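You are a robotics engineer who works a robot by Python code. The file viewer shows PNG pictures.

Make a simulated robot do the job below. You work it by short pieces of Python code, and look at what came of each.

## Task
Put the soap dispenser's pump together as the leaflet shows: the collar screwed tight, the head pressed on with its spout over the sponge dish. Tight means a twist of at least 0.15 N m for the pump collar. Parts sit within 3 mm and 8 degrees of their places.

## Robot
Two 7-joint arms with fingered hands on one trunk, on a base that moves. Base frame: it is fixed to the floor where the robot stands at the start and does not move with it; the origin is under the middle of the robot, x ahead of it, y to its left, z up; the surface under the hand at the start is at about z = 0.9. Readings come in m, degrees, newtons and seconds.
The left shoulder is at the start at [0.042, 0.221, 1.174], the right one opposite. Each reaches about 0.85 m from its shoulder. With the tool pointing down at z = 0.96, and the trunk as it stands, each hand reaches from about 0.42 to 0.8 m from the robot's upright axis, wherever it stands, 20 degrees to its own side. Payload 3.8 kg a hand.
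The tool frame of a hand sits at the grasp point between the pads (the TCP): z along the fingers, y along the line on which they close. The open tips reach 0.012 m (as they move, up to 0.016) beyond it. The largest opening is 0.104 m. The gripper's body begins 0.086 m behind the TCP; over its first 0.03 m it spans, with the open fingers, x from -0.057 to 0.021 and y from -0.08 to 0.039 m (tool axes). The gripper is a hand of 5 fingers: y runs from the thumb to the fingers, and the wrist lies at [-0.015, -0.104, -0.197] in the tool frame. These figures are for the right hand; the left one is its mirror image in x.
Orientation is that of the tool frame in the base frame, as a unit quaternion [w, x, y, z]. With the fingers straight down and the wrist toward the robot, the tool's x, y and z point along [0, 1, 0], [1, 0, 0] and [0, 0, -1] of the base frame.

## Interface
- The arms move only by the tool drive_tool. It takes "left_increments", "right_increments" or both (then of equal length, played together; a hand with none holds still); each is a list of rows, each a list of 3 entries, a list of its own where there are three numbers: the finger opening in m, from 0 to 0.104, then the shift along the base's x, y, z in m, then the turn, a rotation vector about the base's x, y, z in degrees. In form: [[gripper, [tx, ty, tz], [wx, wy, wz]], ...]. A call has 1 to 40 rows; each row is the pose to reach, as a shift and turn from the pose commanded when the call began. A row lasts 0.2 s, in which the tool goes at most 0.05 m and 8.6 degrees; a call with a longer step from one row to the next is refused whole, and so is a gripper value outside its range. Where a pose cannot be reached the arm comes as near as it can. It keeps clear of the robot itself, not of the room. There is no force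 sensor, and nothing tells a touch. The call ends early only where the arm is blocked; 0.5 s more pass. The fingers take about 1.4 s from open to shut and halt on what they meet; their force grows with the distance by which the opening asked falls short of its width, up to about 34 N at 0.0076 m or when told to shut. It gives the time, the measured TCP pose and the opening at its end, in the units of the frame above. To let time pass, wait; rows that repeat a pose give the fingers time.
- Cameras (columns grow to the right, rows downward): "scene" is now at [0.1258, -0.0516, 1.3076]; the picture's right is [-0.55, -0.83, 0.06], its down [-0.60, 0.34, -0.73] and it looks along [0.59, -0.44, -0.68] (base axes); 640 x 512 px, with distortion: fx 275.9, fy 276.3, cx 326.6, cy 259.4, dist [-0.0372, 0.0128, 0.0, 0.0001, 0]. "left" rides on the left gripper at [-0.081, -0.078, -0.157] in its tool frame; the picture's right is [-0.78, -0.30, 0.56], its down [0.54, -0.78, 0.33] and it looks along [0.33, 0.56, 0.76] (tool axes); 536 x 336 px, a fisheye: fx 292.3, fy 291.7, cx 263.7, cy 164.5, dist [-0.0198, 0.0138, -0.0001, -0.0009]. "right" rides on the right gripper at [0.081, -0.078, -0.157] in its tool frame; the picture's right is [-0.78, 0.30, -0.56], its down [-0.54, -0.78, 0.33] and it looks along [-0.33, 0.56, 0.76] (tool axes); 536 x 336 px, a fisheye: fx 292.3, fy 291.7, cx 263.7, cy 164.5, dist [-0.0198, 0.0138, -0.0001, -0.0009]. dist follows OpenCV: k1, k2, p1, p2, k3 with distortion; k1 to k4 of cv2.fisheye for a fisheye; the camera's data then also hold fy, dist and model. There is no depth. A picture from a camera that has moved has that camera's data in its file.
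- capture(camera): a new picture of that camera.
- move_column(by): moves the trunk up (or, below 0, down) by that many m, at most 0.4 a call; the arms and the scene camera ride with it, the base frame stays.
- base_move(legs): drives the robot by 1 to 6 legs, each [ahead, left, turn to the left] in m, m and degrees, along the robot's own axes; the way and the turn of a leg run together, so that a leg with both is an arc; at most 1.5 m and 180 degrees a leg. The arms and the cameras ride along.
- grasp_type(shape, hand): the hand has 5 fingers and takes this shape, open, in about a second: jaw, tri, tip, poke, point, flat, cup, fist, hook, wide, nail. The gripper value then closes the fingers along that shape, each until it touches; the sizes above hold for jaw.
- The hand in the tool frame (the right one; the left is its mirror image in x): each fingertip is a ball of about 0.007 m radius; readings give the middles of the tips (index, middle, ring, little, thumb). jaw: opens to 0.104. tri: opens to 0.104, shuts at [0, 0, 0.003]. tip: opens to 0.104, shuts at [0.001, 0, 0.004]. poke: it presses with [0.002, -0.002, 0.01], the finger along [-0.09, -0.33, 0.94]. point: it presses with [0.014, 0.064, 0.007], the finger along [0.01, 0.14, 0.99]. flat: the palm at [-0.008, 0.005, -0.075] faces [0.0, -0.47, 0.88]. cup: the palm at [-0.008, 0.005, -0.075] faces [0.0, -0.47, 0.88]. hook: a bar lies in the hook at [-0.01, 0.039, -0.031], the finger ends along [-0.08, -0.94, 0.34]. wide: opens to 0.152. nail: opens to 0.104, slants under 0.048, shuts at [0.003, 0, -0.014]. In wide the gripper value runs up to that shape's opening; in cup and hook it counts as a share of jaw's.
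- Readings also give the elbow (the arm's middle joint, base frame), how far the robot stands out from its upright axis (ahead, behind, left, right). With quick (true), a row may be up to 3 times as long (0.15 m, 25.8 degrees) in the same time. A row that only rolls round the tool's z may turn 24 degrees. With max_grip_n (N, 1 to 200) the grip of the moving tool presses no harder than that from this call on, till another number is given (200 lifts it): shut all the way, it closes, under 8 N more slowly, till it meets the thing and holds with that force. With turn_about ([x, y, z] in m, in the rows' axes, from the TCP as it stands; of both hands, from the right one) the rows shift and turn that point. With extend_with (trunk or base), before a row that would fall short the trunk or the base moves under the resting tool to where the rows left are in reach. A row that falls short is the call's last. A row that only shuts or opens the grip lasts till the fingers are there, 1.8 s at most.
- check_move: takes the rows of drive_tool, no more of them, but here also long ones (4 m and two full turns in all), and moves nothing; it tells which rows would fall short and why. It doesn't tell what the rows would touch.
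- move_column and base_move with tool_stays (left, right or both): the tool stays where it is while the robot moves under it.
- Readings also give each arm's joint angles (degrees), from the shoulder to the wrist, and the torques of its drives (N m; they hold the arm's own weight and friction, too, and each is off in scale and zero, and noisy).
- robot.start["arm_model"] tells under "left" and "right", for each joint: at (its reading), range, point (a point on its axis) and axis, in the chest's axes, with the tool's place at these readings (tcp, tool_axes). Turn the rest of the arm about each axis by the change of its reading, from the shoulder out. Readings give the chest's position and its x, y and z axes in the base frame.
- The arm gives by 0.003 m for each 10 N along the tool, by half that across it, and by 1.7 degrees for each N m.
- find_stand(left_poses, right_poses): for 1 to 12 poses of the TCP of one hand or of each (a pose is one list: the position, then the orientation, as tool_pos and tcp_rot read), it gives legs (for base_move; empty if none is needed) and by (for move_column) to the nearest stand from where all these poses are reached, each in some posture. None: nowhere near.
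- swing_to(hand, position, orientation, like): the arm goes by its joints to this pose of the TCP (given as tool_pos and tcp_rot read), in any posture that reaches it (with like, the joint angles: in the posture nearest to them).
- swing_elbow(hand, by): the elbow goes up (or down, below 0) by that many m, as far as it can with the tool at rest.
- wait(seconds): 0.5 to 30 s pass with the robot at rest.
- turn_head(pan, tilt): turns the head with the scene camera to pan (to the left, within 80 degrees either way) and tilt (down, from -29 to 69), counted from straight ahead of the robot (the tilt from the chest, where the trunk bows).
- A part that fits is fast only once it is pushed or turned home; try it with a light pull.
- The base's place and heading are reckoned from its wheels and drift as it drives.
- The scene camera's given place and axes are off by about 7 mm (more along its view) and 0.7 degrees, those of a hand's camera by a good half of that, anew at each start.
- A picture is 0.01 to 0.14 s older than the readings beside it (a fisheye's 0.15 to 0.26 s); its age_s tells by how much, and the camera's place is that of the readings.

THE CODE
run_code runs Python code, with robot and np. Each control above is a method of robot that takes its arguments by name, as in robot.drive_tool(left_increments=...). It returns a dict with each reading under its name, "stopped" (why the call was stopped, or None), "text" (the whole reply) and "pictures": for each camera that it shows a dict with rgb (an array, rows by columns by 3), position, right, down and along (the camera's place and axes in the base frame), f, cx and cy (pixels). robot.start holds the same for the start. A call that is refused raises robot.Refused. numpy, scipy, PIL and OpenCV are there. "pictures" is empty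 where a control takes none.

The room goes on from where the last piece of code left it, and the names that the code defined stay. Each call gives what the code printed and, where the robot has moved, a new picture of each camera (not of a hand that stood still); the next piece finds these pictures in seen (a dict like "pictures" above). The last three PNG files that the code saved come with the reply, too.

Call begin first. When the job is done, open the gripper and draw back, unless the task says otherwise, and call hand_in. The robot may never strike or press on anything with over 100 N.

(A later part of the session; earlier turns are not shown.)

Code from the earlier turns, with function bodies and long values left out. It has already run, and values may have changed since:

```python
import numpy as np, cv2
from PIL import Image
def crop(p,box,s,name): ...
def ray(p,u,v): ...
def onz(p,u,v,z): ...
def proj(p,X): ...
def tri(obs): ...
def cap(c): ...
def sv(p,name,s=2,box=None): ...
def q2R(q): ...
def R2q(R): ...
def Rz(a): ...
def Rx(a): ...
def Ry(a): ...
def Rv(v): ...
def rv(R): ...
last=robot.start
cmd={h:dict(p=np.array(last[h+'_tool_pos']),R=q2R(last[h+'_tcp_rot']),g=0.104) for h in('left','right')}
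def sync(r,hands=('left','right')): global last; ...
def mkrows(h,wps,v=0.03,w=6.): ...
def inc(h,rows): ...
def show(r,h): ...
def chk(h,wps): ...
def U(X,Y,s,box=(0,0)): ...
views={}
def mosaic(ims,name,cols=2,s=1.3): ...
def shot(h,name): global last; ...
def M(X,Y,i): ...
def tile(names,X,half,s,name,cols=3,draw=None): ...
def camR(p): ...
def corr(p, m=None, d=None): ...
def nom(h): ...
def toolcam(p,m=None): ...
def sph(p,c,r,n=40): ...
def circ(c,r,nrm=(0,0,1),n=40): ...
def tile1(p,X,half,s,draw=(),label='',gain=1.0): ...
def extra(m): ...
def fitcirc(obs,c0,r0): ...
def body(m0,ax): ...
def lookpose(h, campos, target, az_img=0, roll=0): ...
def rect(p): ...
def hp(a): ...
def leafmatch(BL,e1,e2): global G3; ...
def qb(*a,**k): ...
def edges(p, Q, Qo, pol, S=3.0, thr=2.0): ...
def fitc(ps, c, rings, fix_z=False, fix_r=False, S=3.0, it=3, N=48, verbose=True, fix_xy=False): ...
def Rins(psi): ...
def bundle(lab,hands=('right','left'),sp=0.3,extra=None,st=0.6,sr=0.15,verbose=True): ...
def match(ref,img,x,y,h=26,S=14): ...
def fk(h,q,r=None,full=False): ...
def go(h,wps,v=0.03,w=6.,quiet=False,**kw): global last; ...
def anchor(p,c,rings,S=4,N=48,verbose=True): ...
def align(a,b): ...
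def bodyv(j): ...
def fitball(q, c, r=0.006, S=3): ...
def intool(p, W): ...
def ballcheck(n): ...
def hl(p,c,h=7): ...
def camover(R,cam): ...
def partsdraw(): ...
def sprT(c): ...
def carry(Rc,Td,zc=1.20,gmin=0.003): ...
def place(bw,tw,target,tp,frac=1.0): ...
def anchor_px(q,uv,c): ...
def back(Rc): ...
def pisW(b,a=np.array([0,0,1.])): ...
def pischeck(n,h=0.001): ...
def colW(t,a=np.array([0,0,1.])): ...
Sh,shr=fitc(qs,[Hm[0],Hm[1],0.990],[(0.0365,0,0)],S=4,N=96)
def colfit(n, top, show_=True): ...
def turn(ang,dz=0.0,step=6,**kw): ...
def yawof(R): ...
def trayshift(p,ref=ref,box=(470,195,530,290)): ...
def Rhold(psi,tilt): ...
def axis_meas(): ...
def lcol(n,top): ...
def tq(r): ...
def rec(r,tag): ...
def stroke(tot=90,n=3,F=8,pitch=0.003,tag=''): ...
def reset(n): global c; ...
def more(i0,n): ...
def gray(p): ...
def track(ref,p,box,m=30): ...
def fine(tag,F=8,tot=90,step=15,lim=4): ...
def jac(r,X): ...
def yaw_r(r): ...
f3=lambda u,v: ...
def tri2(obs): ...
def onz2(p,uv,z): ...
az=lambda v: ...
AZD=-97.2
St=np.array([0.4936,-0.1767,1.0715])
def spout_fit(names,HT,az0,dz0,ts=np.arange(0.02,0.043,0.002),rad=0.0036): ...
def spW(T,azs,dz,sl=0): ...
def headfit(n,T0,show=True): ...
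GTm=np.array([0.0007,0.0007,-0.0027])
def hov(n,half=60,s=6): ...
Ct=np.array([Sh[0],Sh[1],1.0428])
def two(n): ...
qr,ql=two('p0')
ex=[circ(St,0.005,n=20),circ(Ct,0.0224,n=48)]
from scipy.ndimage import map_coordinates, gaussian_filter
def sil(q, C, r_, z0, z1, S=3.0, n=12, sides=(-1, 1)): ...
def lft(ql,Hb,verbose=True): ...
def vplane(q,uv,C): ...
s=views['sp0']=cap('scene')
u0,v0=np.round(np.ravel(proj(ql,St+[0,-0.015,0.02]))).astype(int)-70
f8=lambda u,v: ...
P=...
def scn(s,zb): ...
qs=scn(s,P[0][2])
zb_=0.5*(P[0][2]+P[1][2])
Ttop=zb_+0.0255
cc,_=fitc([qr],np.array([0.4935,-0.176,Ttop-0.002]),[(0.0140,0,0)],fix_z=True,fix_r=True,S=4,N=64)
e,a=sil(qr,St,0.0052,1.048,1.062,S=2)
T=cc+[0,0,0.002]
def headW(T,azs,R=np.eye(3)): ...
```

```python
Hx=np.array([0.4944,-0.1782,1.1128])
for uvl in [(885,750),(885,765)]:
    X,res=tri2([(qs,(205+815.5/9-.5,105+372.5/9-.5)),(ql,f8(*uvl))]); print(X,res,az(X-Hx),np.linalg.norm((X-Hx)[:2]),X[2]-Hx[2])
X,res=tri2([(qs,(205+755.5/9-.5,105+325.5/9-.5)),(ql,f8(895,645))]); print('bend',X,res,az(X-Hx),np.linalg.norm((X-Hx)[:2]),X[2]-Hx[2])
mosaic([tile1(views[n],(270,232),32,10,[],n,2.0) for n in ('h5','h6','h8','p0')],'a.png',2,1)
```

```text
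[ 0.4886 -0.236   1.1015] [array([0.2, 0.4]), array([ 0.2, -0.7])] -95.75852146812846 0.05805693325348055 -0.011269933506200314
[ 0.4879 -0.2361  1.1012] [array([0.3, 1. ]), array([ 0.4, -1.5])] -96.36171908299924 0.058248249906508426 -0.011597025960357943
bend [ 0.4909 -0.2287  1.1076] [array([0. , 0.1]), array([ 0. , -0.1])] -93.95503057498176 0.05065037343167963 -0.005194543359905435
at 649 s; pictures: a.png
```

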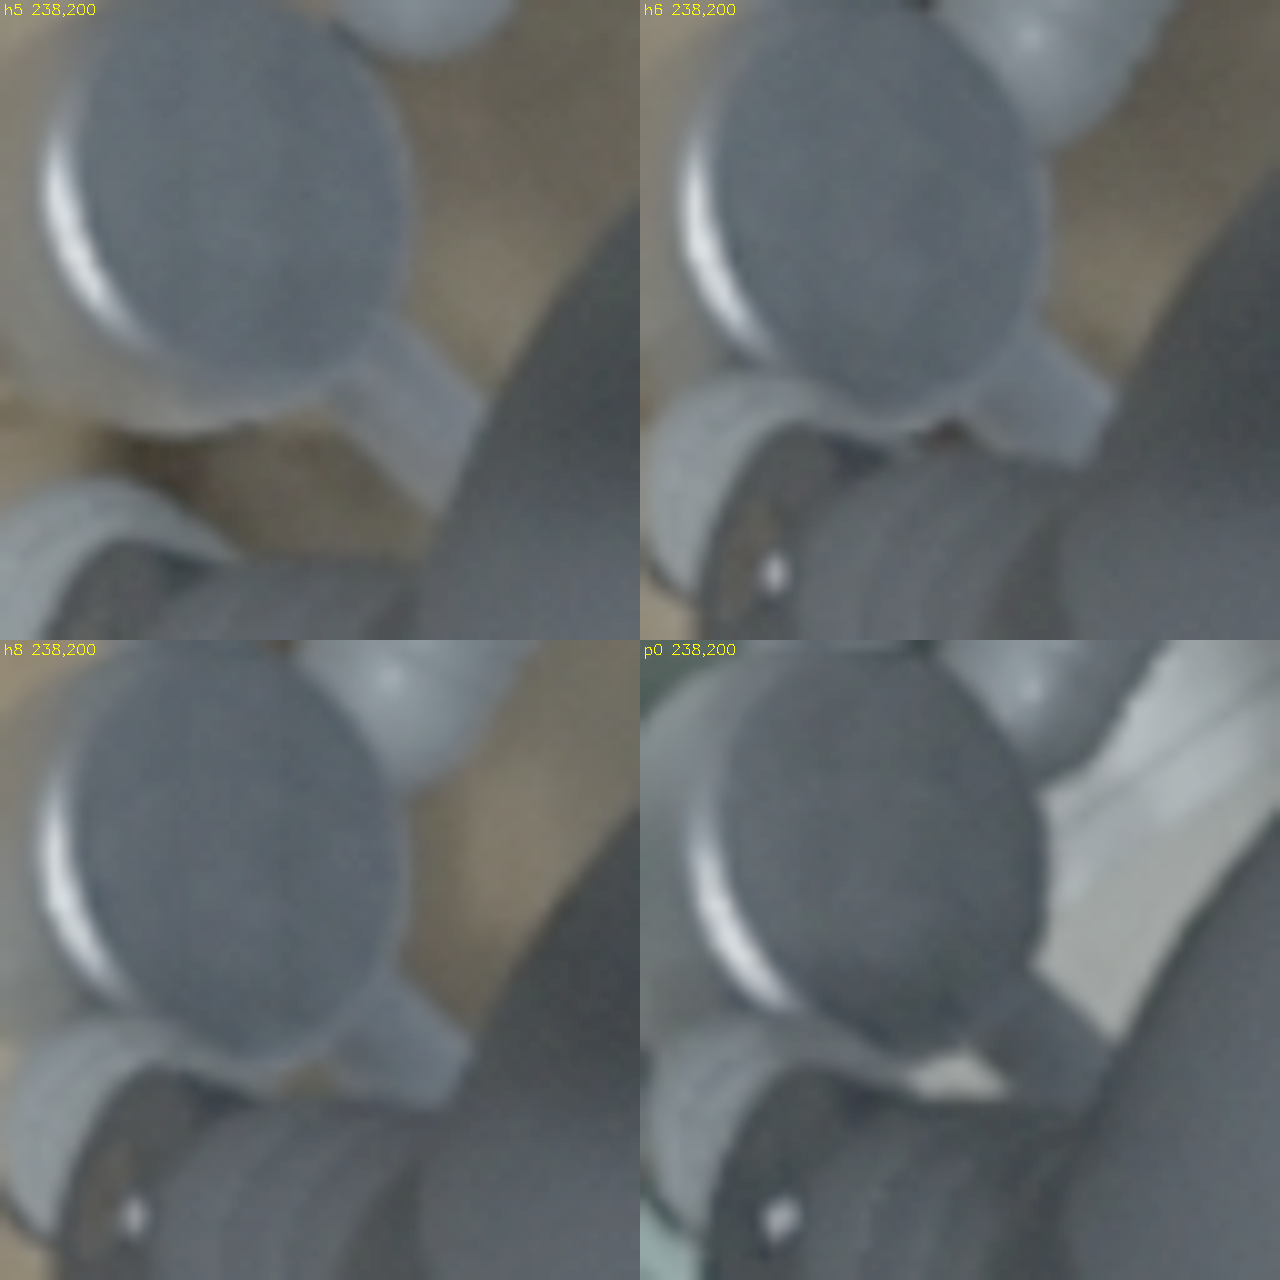

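```python
def hmeas(n,zb_guess,show=True):
    shot('right',n); shot('left','l'+n); s=views['s'+n]=cap('scene')
    qr,ql=two(n)
    # skirt bottom height from the left view: edge along the vertical, either side of the stem
    d=St-ql['position']; d[2]=0; d/=np.linalg.norm(d); a=np.array([-d[1],d[0],0]); I=ql['rgb'].astype(float)
    zs=zb_guess+np.arange(-0.005,0.005,0.0001); prof=0
    for t in (-0.0095,-0.0085,-0.0075,0.0075,0.0085,0.0095):
        C=np.array([St[0],St[1],0])+a*t-d*np.sqrt(0.0108**2-t*t); uv=proj(ql,C+np.outer(zs,[0,0,1.]))
        pr_=np.stack([map_coordinates(I[...,k],[uv[:,1],uv[:,0]],order=3) for k in range(3)],1); prof=prof+np.linalg.norm(np.gradient(pr_,axis=0),axis=1)
    zb=zs[np.argmax(gaussian_filter(prof,2)[2:-2])+2]
    e,_=sil(ql,St,0.0052,1.046,min(1.060,zb-0.004),S=2); e2,_=sil(ql,St,0.011,zb+0.002,zb+0.009,S=3)
    cc,_=fitc([qr],np.array([0.4937,-0.177,zb+0.0235]),[(0.0140,0,0)],fix_z=True,fix_r=True,S=4,N=64,verbose=False)
    print('skirt bottom z %.4f'%zb,'left offset %.2f'%(e2.mean()-e.mean()),e,e2,'right-cam offset',np.round((cc-St)[:2]*1000,1),'tcp',views[n]['tp'],'cmd',cmd['right']['p'],'g',last['right_grip_width'])
    q=dict(s); q['position']=s['position'].copy(); 
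    u=np.ravel(proj(s,Ct))+[-6.8,0.4]; X=vplane(q,u,Ct); q['position']=q['position']-(X-Ct)
    e3,_=sil(q,St,0.0052,1.046,min(1.060,zb-0.008),S=3); e4,_=sil(q,St,0.011,zb+0.0005,zb+0.004,S=4); e5,_=sil(q,St,0.0224,1.02,1.038,S=4)
    print('scene: stem',e3,'collar',e5,'skirt',e4,'offset %.2f %.2f'%(e4.mean()-e3.mean(),e4.mean()-e5.mean()))
    T=cc+[0,0,0.002]
    if show: mosaic([tile1(qr,St+[0,0,0.005],60,6,headW(T,AZD)+ex,n,1.5),tile1(ql,St+[0,0,0.005],60,6,[],n,1.3),tile1(q,St+[0,-0.015,0.0],45,8,[],n,1.5)],'a.png',3,0.85)
    return zb,T
r=go('right',[(cmd['right']['p']+[-0.0007,0.0012,-0.0105],Rz(-1.7)@cmd['right']['R'],None)],v=0.003)
zb_,T=hmeas('p1',1.0768)
```

```text
right t 650.3 pos [0.492, -0.1768, 1.0985] err mm [ 1.2  0.5 -0.3] rot err [ 0.  -0.2 -0.1] grip 0.0229 q [113.6, 27.3, -78.5, 111.0, 73.0, -93.7, 75.2] stopped: None
anchor shift mm (lateral, up) [-2.66 -2.44] n 64 med 0.32
anchor shift mm (lateral, up) [-0.72  0.18] n 79 med 0.6
skirt bottom z 1.0755 left offset -1.45 [-4.9  5.2] [-12.4   9.8] right-cam offset [-0.  -1.1] tcp [ 0.4921 -0.1766  1.0981] cmd [ 0.4908 -0.1773  1.0988] g 0.0229
scene: stem [-3.9  5.6] collar [-23.7  22.9] skirt [-12.3  10.5] offset -1.75 -0.50
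at 651 s; pictures: scene, right, a.png
```

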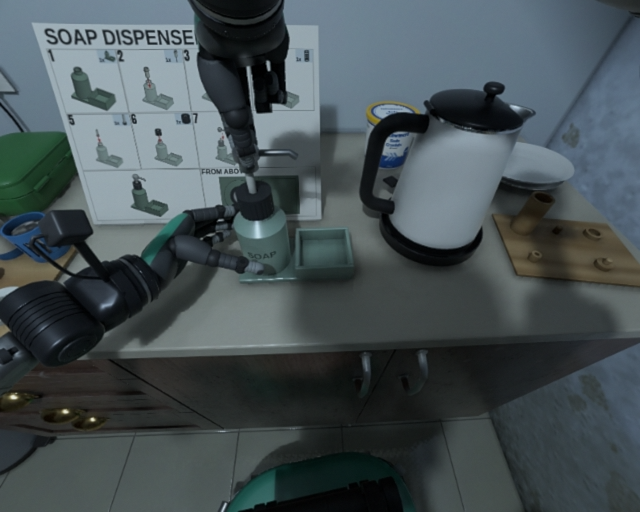

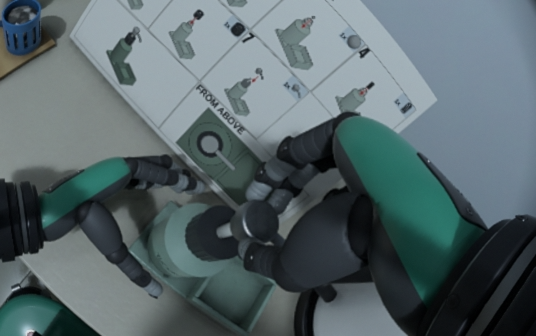

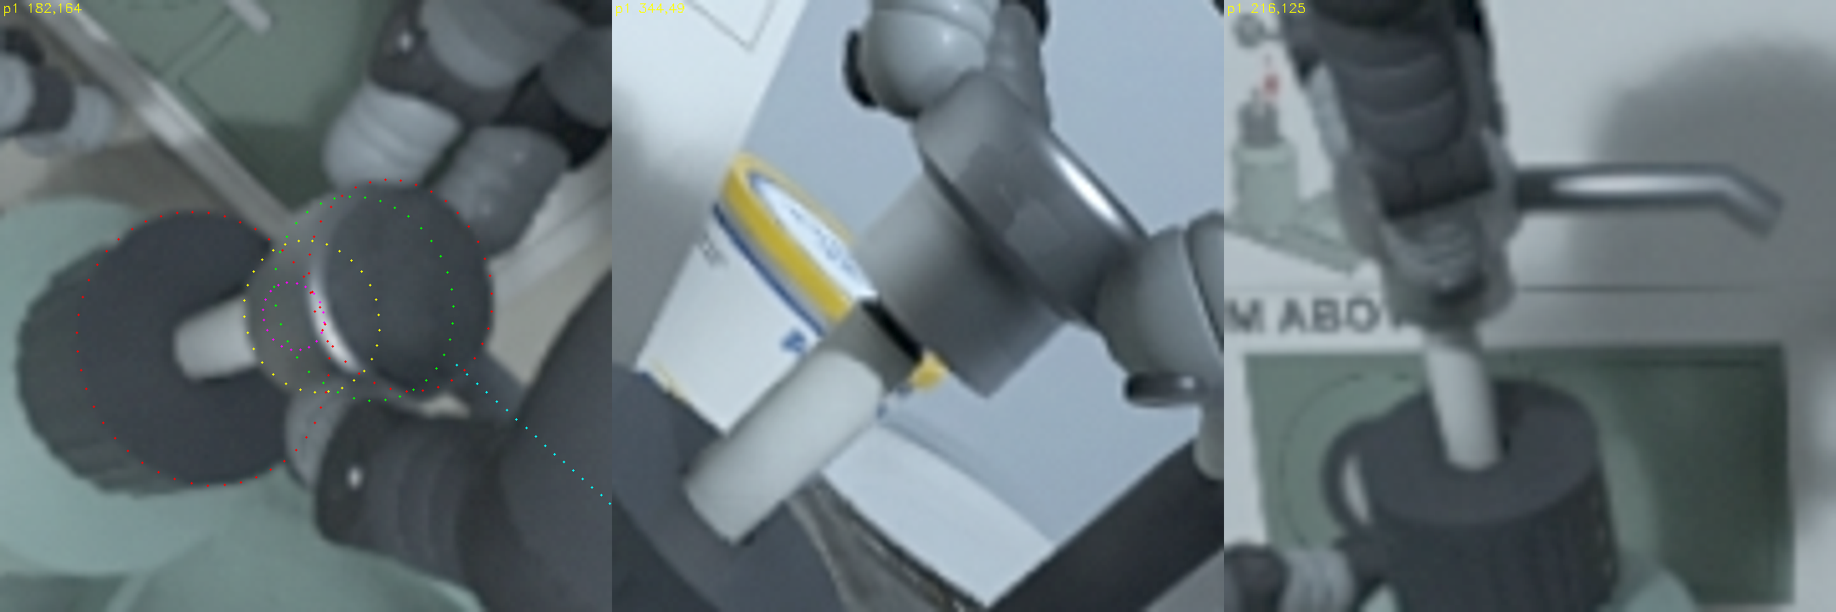

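```python
r=go('right',[(cmd['right']['p']+[0.0008,0.0012,0],None,None)],v=0.001)
zb_,T=hmeas('p2',1.0755)
```

```text
right t 651.8 pos [0.492, -0.1745, 1.0993] err mm [0.4 1.6 0.5] rot err [ 0.2 -0.2 -0.1] grip 0.0229 q [113.6, 27.1, -78.4, 110.9, 73.0, -93.8, 75.3] stopped: None
anchor shift mm (lateral, up) [-2.67 -2.44] n 54 med 0.4
anchor shift mm (lateral, up) [-0.58  0.22] n 74 med 0.58
skirt bottom z 1.0758 left offset -0.85 [-4.8  5.3] [-11.8  10.6] right-cam offset [-0.   0.1] tcp [ 0.4919 -0.1744  1.0994] cmd [ 0.4916 -0.1761  1.0988] g 0.0224
scene: stem [-3.8  5.6] collar [-23.6  22.9] skirt [-10.6  12. ] offset -0.20 1.05
at 653 s; pictures: scene, a.png
```

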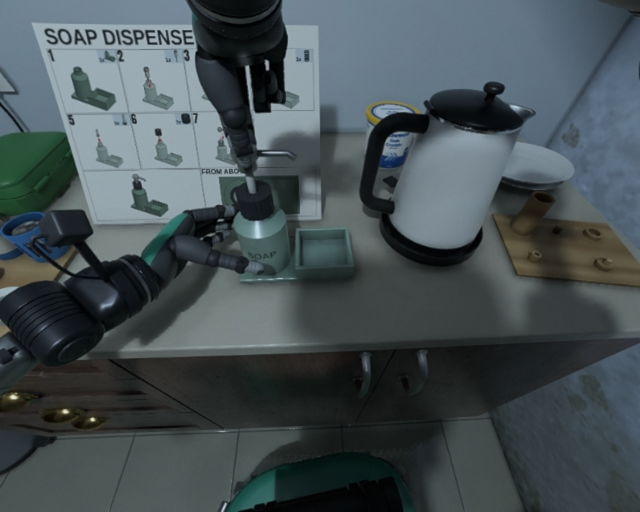

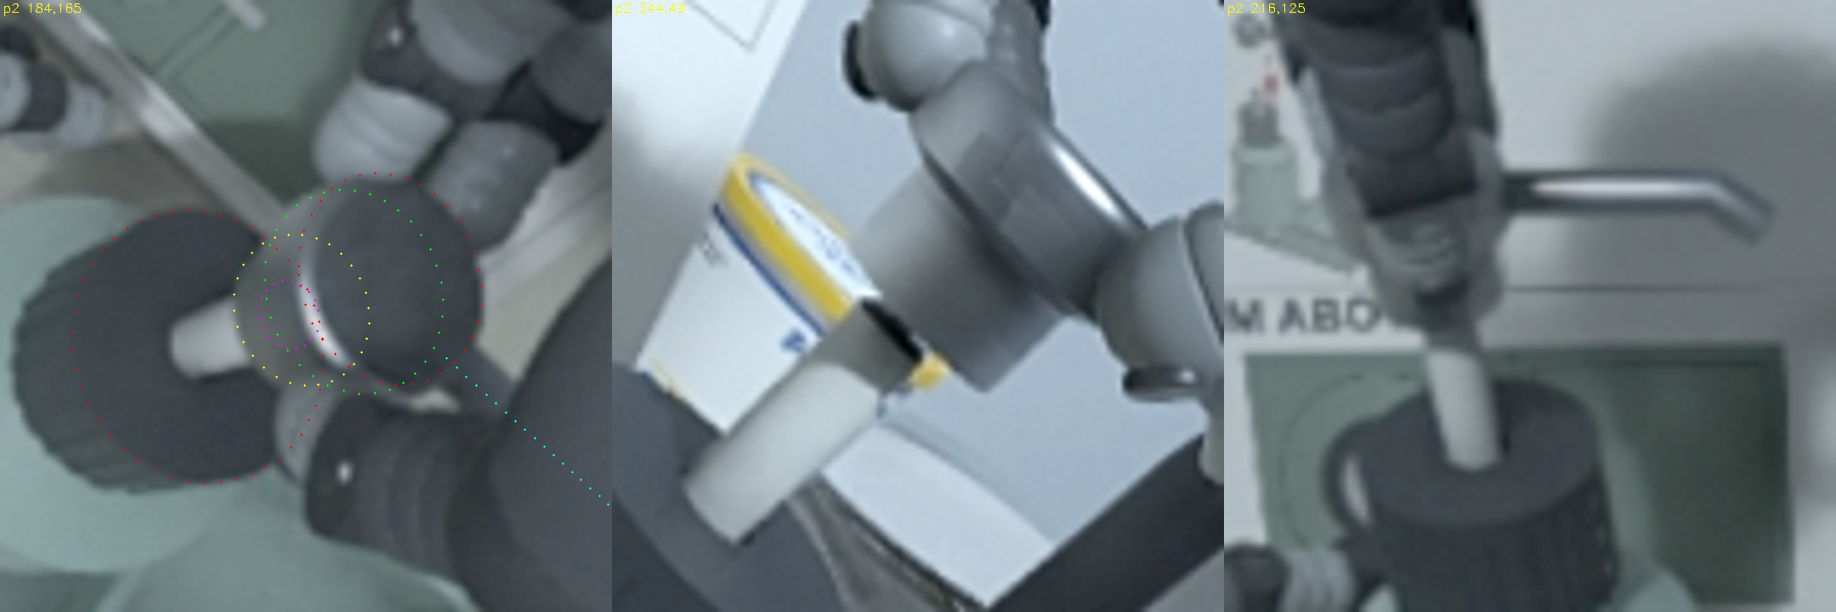

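```python
r=go('right',[(cmd['right']['p']+[0.001,-0.0002,-0.001],None,None)],v=0.001)
zb_,T=hmeas('p3',1.0748,False)
```

```text
right t 653.4 pos [0.4938, -0.1743, 1.0994] err mm [1.2 2.  1.6] rot err [ 0.2 -0.2 -0.1] grip 0.0224 q [113.5, 27.1, -78.5, 110.7, 72.9, -93.6, 75.1] stopped: None
anchor shift mm (lateral, up) [-1.17 -2.18] n 63 med 0.41
anchor shift mm (lateral, up) [-0.67  0.17] n 76 med 0.65
skirt bottom z 1.0750 left offset 0.20 [-4.8  5.2] [-10.7  11.5] right-cam offset [1.8 0.1] tcp [ 0.4939 -0.1743  1.0991] cmd [ 0.4926 -0.1763  1.0978] g 0.0221
scene: stem [-3.9  5.6] collar [-23.6  22.9] skirt [-11.3  11.1] offset -0.95 0.25
at 654 s; pictures: scene
```

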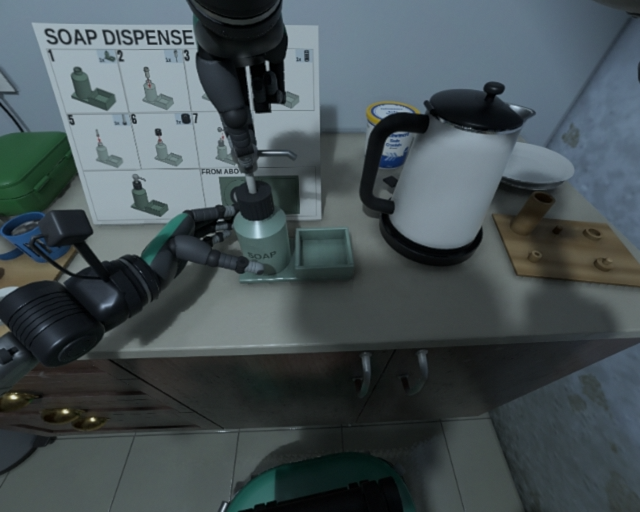

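```python
r=go('right',[(cmd['right']['p']+[0,0,-0.006],None,None)],v=0.0015)
zb_,T=hmeas('p4',1.069); print(last['right_joint torques'],last['right_fingertips'])
```

```text
right t 655.6 pos [0.4944, -0.174, 1.0927] err mm [1.8 2.3 0.9] rot err [ 0.1 -0.2 -0.1] grip 0.0224 q [112.8, 27.3, -78.9, 111.0, 72.0, -93.1, 75.3] stopped: None
anchor shift mm (lateral, up) [-1.46 -2.69] n 60 med 0.35
anchor shift mm (lateral, up) [-0.7   0.17] n 77 med 0.4
skirt bottom z 1.0670 left offset 0.45 [-4.6  5.6] [-10.2  12.1] right-cam offset [ 3.9 -1.5] tcp [ 0.4946 -0.1741  1.0924] cmd [ 0.4926 -0.1763  1.0918] g 0.0235
scene: stem [-4.3  5.1] collar [-23.6  22.9] skirt [-11.7  10.6] offset -0.95 -0.20
[14.52, 0.38, 9.16, -2.01, -0.28, -0.05, 0.0] [[0.0086, 0.0182, 0.0042], [-0.0089, 0.0182, 0.0035], [-0.025, -0.006, -0.0635], [-0.0357, -0.0057, -0.0683], [0.0001, -0.019, 0.0037]]
at 657 s; pictures: scene, right, a.png
```

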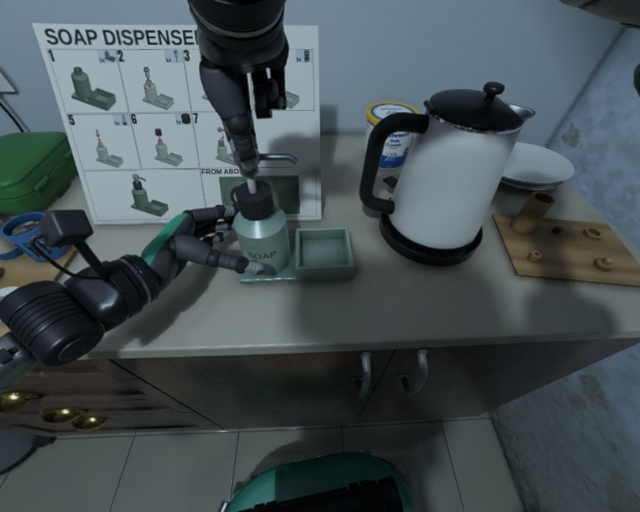

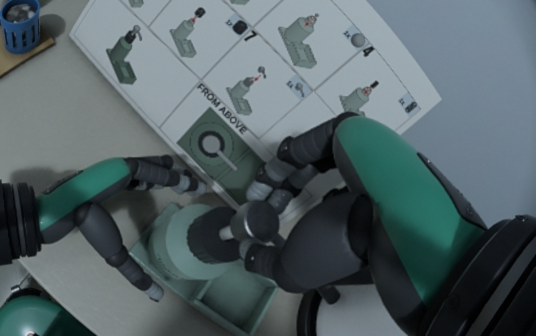

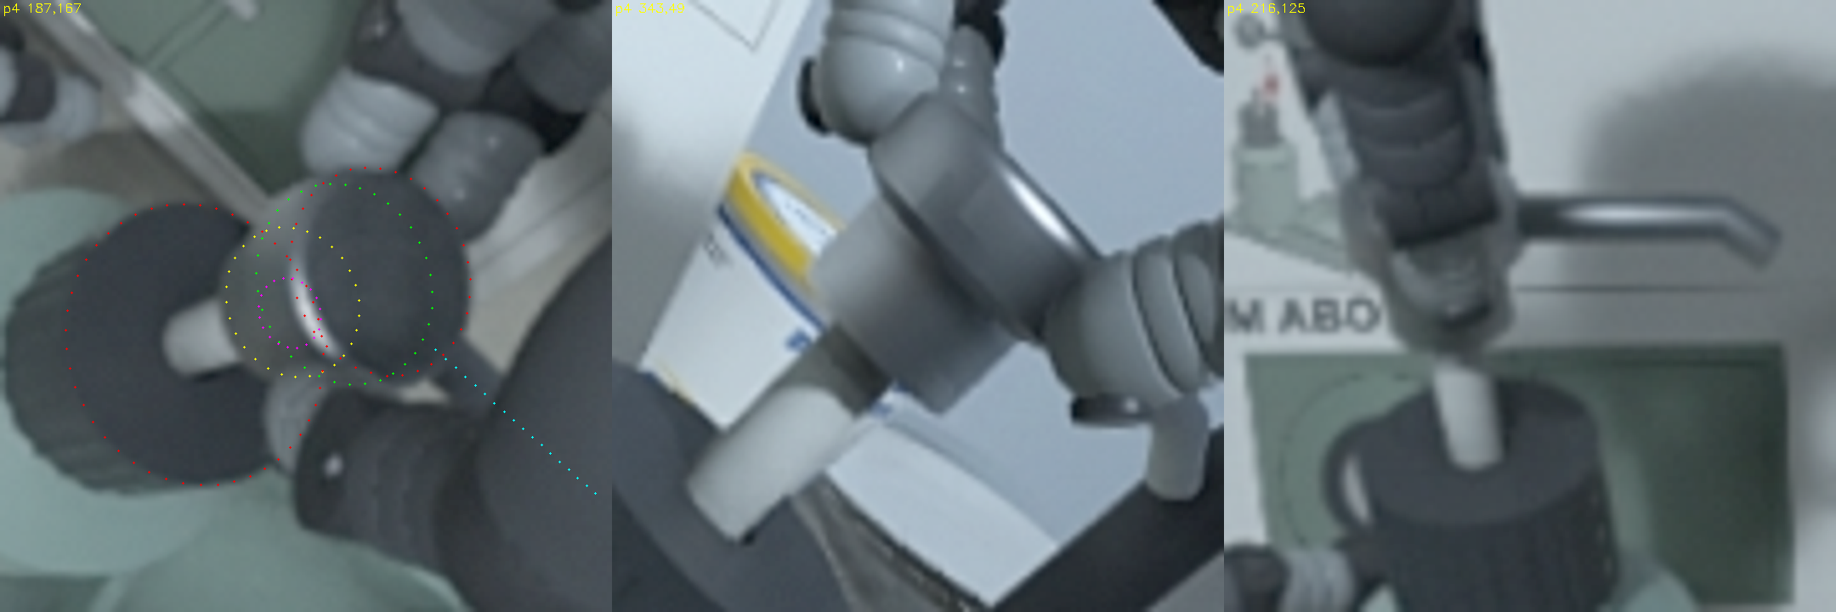

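```python
def force(r,base):
    J,_=jac(r,np.array([St[0],St[1],1.09])); d=np.array(r['right_joint torques'])-base
    return np.round(np.linalg.lstsq(J[:,:3]*Wt2[:,None],d*Wt2,rcond=None)[0],1)
Wt2=1/np.array([.6,.6,.5,.4,.12,.12,.08])
def skz(ql,zg,span=0.005):
    d=St-ql['position']; d[2]=0; d/=np.linalg.norm(d); a=np.array([-d[1],d[0],0])
    return a,d
base=np.array(last['right_joint torques'])
r=go('right',[(cmd['right']['p']+[-0.0004,0,0],None,0.0)],max_grip_n=12)
print(force(r,base),r['right_fingertips'])
PL=[]
for k in range(4):
    r=go('right',[(cmd['right']['p']+[0,0,-0.003],None,None)],v=0.0015,quiet=True)
    F=force(r,base); pl=shot('left','lq%d'%k); PL.append('lq%d'%k)
    print('cmd z %.4f'%cmd['right']['p'][2],'tcp',r['right_tool_pos'],'g',r['right_grip_width'],'F',F,r['right_joint torques'],np.array(r['right_fingertips'])[[0,1,4],2])
    if r['stopped'] or F[2]<-18: break
def ruler(ql):
    d=St-ql['position']; d[2]=0; d/=np.linalg.norm(d); a=np.array([-d[1],d[0],0])
    return [np.array([[St[0],St[1],z]+a*t for z in np.arange(1.04,1.1001,0.005)]) for t in (-0.011,0.011)]
def lview(n,s=6,half=55,zc=1.068):
    ql=anchor(views[n],Sh,[(shr[0],0,0)],N=96,verbose=False); return tile1(ql,np.array([St[0],St[1],zc]),half,s,ruler(ql),n,1.3)
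mosaic([lview(n) for n in PL],'a.png',2,1)
```

```text
right t 657.4 pos [0.4937, -0.1761, 1.0911] err mm [ 1.5  0.2 -0.7] rot err [ 0.1 -0.2 -0.1] grip 0.0222 q [112.8, 27.4, -78.9, 111.3, 72.0, -93.2, 75.5] stopped: None
[ 0.7  0.4 -0.8] [[0.009, 0.0176, 0.0042], [-0.0085, 0.0179, 0.0036], [-0.0245, -0.0049, -0.0644], [-0.0376, -0.0062, -0.07], [-0.0004, -0.018, 0.0024]]
cmd z 1.0888 tcp [0.4951, -0.1754, 1.0899] g 0.0223 F [ 0.8  0.5 -1.9] [13.64, 0.69, 8.51, -1.74, -0.25, 0.0, 0.06] [0.0042 0.0036 0.0024]
cmd z 1.0858 tcp [0.4937, -0.1769, 1.0883] g 0.0223 F [ 1.1  0.4 -4.6] [12.44, 0.51, 7.42, -1.35, -0.08, -0.12, 0.02] [0.0042 0.0036 0.0024]
cmd z 1.0828 tcp [0.4943, -0.1754, 1.0877] g 0.0224 F [ 2.4  0.8 -8.6] [11.29, -0.83, 5.73, -2.02, 0.1, -0.18, -0.1] [0.0042 0.0036 0.0024]
cmd z 1.0798 tcp [0.4944, -0.1761, 1.0851] g 0.0225 F [ 1.9  0.7 -7.3] [11.6, 0.34, 6.16, -1.15, 0.02, -0.14, 0.01] [0.0042 0.0025 0.0024]
at 662 s; pictures: scene, right, a.png
```

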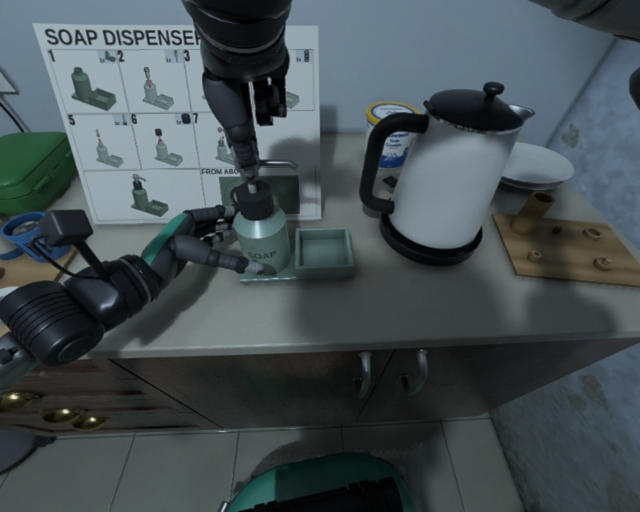

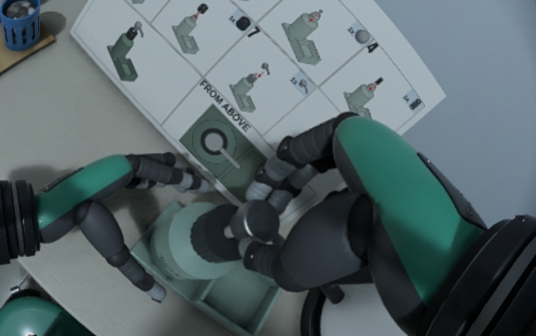

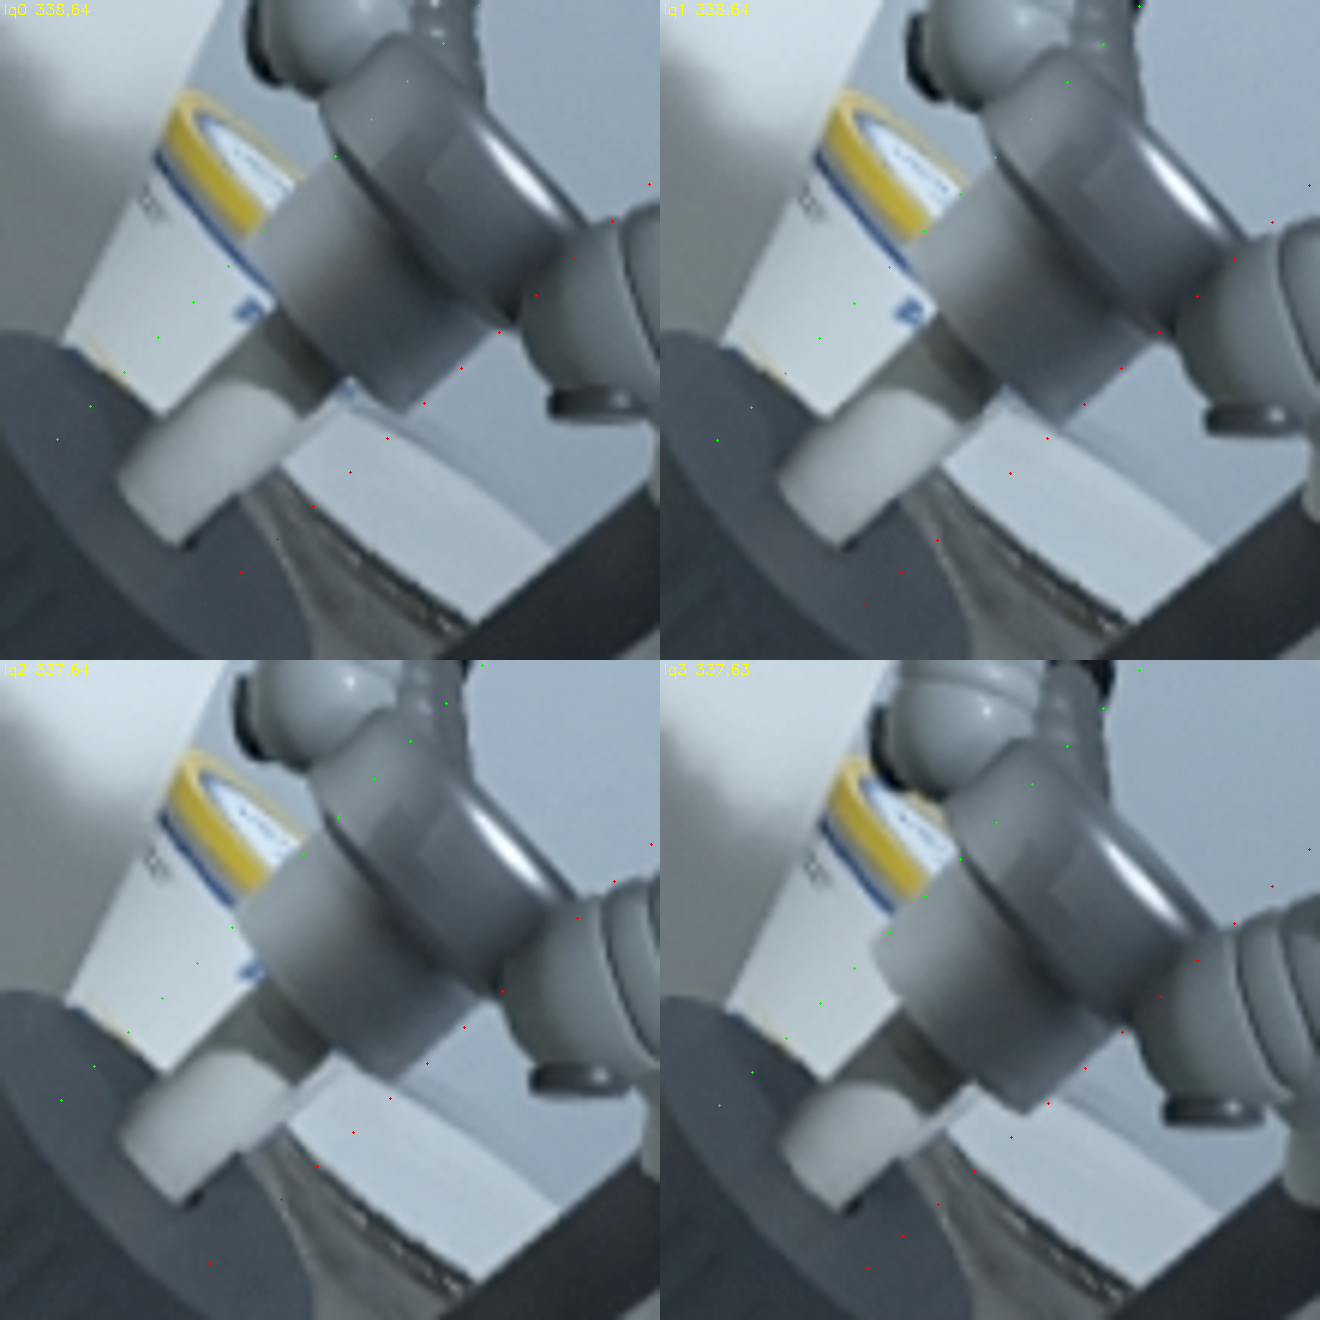

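```python
PL=[]
for k in range(4,10):
    r=go('right',[(cmd['right']['p']+[0,0,-0.003],None,None)],v=0.0015,quiet=True)
    F=force(r,base); pl=shot('left','lq%d'%k); PL.append('lq%d'%k)
    print('cmd z %.4f'%cmd['right']['p'][2],'tcp',r['right_tool_pos'],'g',r['right_grip_width'],'F',F,r['right_joint torques'],np.array(r['right_fingertips'])[[0,1,4],2],r['chest position'])
    if r['stopped'] or F[2]<-17: break
mosaic([lview(n,5,55,1.06) for n in PL],'a.png',3,1)
```

```text
cmd z 1.0768 tcp [0.494, -0.1741, 1.0821] g 0.0228 F [ 2.6  1.1 -9.5] [10.66, -0.45, 5.28, -0.99, 0.06, -0.18, 0.03] [0.0042 0.003  0.0032] [0.0436, -0.1916, 1.1484]
cmd z 1.0738 tcp [0.4935, -0.1751, 1.0827] g 0.0233 F [  2.9   1.5 -14.8] [9.21, -1.08, 2.73, -0.58, 0.57, -0.27, -0.07] [0.0042 0.003  0.0032] [0.0431, -0.1917, 1.1484]
cmd z 1.0708 tcp [0.4914, -0.1745, 1.0813] g 0.0238 F [  3.8   1.6 -22. ] [6.36, -2.21, -0.43, 0.33, 1.03, -0.56, -0.14] [0.003  0.003  0.0032] [0.0424, -0.1912, 1.1473]
at 666 s; pictures: scene, right, a.png
```

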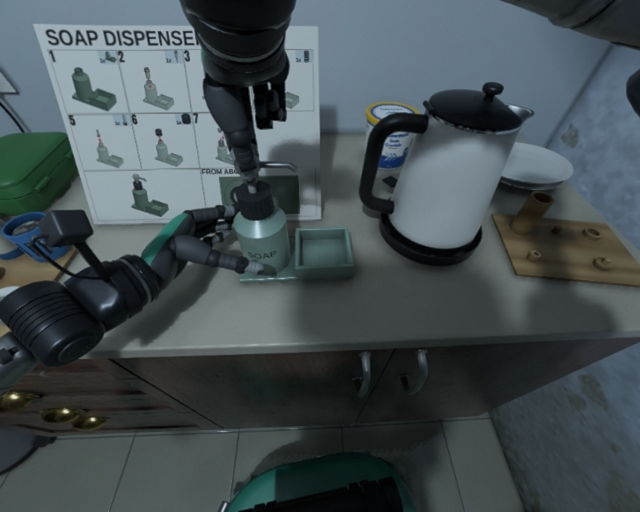

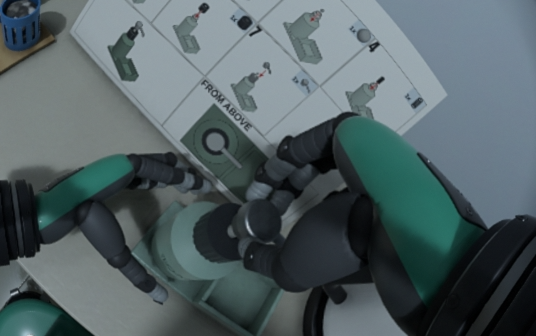

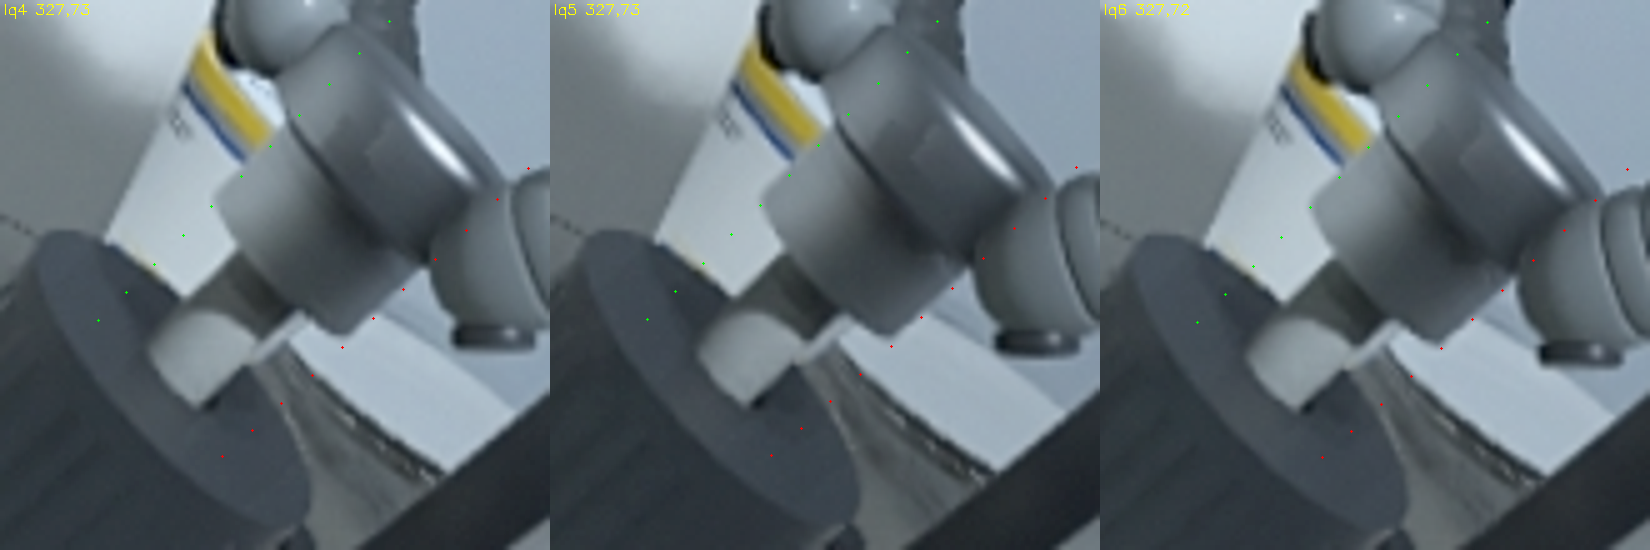

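```python
PL=[]
for k,dz in enumerate([0.005,0.004,0.003,0.002,0.002,0.002]):
    r=go('right',[(cmd['right']['p']+[0,0,dz],None,None)],v=0.002,quiet=True)
    F=force(r,base); n='lr%d'%k; pl=shot('left',n); PL.append(n)
    print('cmd z %.4f'%cmd['right']['p'][2],'tcp',r['right_tool_pos'],'g',r['right_grip_width'],'F',F,r['right_joint torques'],np.array(r['right_fingertips'])[[0,1,4],2],r['chest position'])
    if r['stopped'] or F[2]>3.5: break
mosaic([lview(n,5,55,1.06) for n in PL],'a.png',3,1)
```

```text
cmd z 1.0758 tcp [0.4915, -0.1743, 1.0818] g 0.0235 F [  2.6   1.7 -11.9] [10.07, -1.69, 4.27, -1.23, 0.35, -0.13, -0.11] [0.003  0.003  0.0032] [0.0432, -0.1917, 1.1474]
cmd z 1.0798 tcp [0.4946, -0.174, 1.0827] g 0.0235 F [ 0.2  0.5 -1.6] [13.92, -0.69, 8.61, -2.22, -0.14, -0.05, -0.01] [0.0039 0.003  0.0032] [0.0453, -0.1911, 1.1479]
cmd z 1.0828 tcp [0.4931, -0.1744, 1.0844] g 0.0232 F [-1.5 -0.1  4.8] [16.29, -0.38, 11.31, -2.66, -0.42, 0.04, 0.01] [0.0039 0.003  0.0032] [0.0456, -0.1911, 1.1479]
at 669 s; pictures: scene, a.png
```

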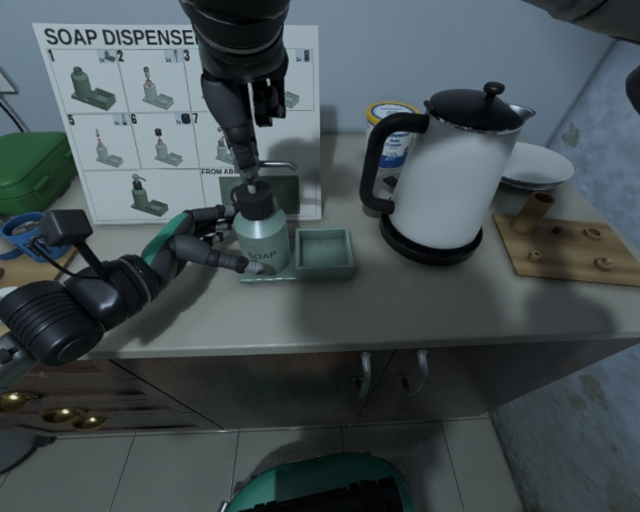

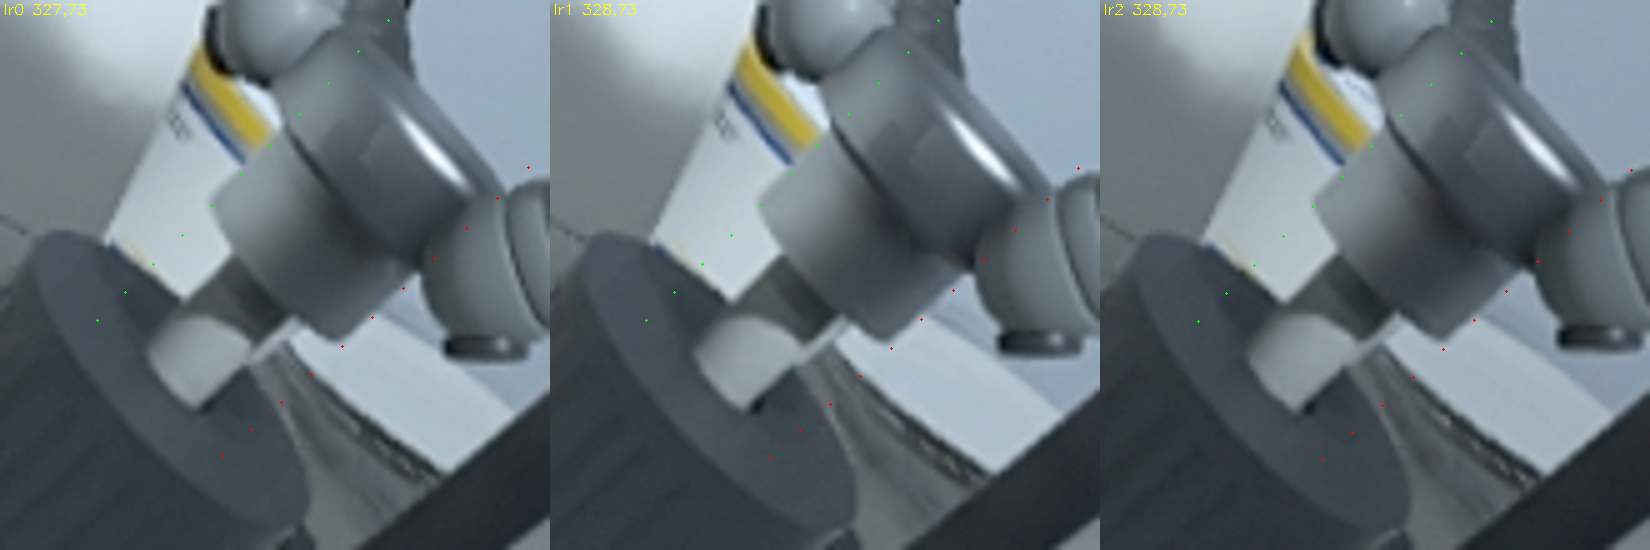

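```python
r=go('right',[(cmd['right']['p']+[0,0,-0.008],None,None)],v=0.002,quiet=True); print(force(r,base))
r=go('right',[(cmd['right']['p']+[0,0,0.005],None,None)],v=0.002,quiet=True); print(force(r,base))
r=go('right',[(None,None,0.035),(None,None,0.06)])
r=go('right',[(cmd['right']['p']+[0,0,0.04],None,None)],v=0.01)
pl=shot('left','lr5'); pr=shot('right','r5')
Image.fromarray(lview('lr5',8,70,1.06)).save('a.png')
print([ (n,views[n]['rgb'].shape[:2]) for n in views if isinstance(views[n],dict)][:60])
```

```text
[  2.7   1.7 -10.8]
[ 0.2  0.1 -2.3]
right t 673.3 pos [0.4916, -0.1744, 1.0806] err mm [-0.6  1.9  0.8] rot err [ 0.1 -0.1 -0.1] grip 0.0579 q [111.4, 27.4, -79.3, 112.2, 70.6, -92.9, 76.2] stopped: None
right t 674.6 pos [0.4922, -0.1732, 1.1187] err mm [-0.   3.1 -1.1] rot err [ 0.  -0.2 -0.1] grip 0.0579 q [115.5, 26.2, -77.0, 108.6, 75.0, -95.1, 73.8] stopped: None
[('c0', (336, 536)), ('c1', (336, 536)), ('c2', (336, 536)), ('c3', (336, 536)), ('c4', (336, 536)), ('c5', (336, 536)), ('f0', (336, 536)), ('f1', (336, 536)), ('f2', (336, 536)), ('p0', (336, 536)), ('p1', (336, 536)), ('p2', (336, 536)), ('p3', (336, 536)), ('p4', (336, 536)), ('p5', (336, 536)), ('p6', (336, 536)), ('p7', (336, 536)), ('p8', (336, 536)), ('p9', (336, 536)), ('q0', (336, 536)), ('q1', (336, 536)), ('q2', (336, 536)), ('q3', (336, 536)), ('b0', (336, 536)), ('lb0', (336, 536)), ('b1', (336, 536)), ('b2', (336, 536)), ('b3', (336, 536)), ('lb1', (336, 536)), ('lb2', (336, 536)), ('lb3', (336, 536)), ('d0', (336, 536)), ('ld0', (336, 536)), ('d1', (336, 536)), ('d2', (336, 536)), ('d3', (336, 536)), ('g0', (336, 536)), ('g1', (336, 536)), ('g2', (336, 536)), ('g3', (336, 536)), ('g4', (336, 536)), ('g5', (336, 536)), ('g6', (336, 536)), ('g7', (336, 536)), ('h0', (336, 536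)), ('lh0', (336, 536)), ('h1', (336, 536)), ('lh1', (336, 536)), ('h2', (336, 536)), ('lh2', (336, 536)), ('h3', (336, 536)), ('lh3', (336, 536)), ('h4', (336, 536)), ('lh4', (336, 536)), ('i0', (336, 536)), ('li0', (336, 536)), ('j0', (336, 536)), ('j1', (336, 536)), ('k0', (336, 536)), ('k1', (336, 536))]
at 676 s; pictures: scene, right, a.png
```

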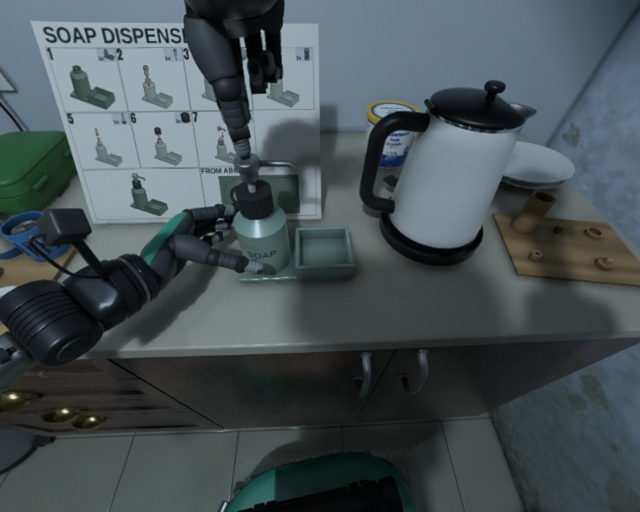

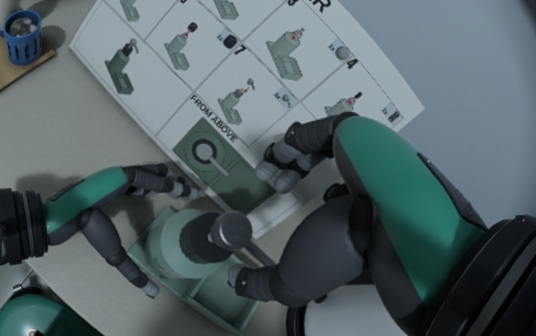

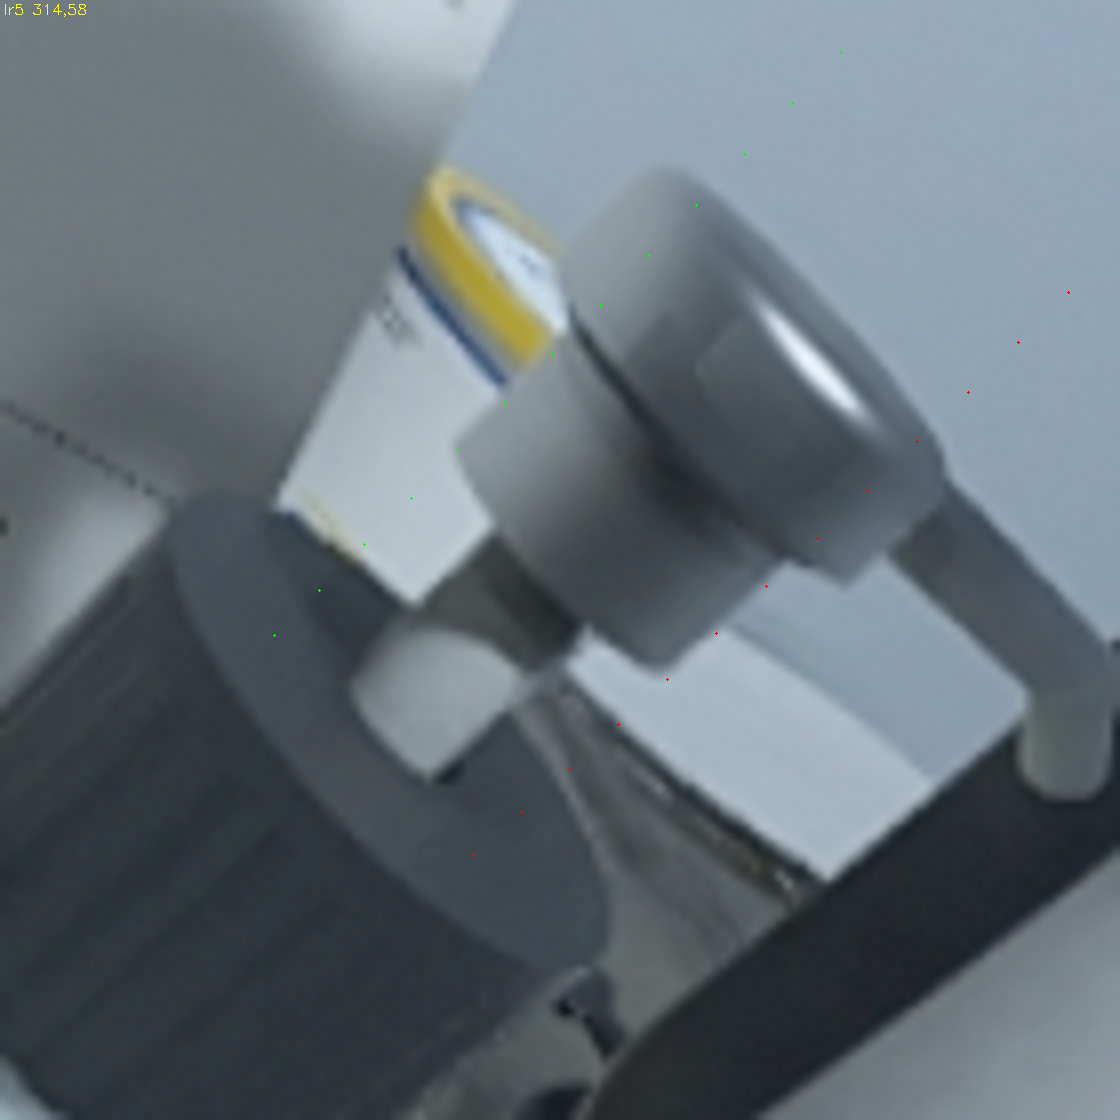

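```python
sv(views['lh0'],'b.png',5,(60,0,320,200)); sv(views['r5'],'c.png',5,(60,0,320,240))
```

```text
at 676 s; pictures: b.png, c.png
```

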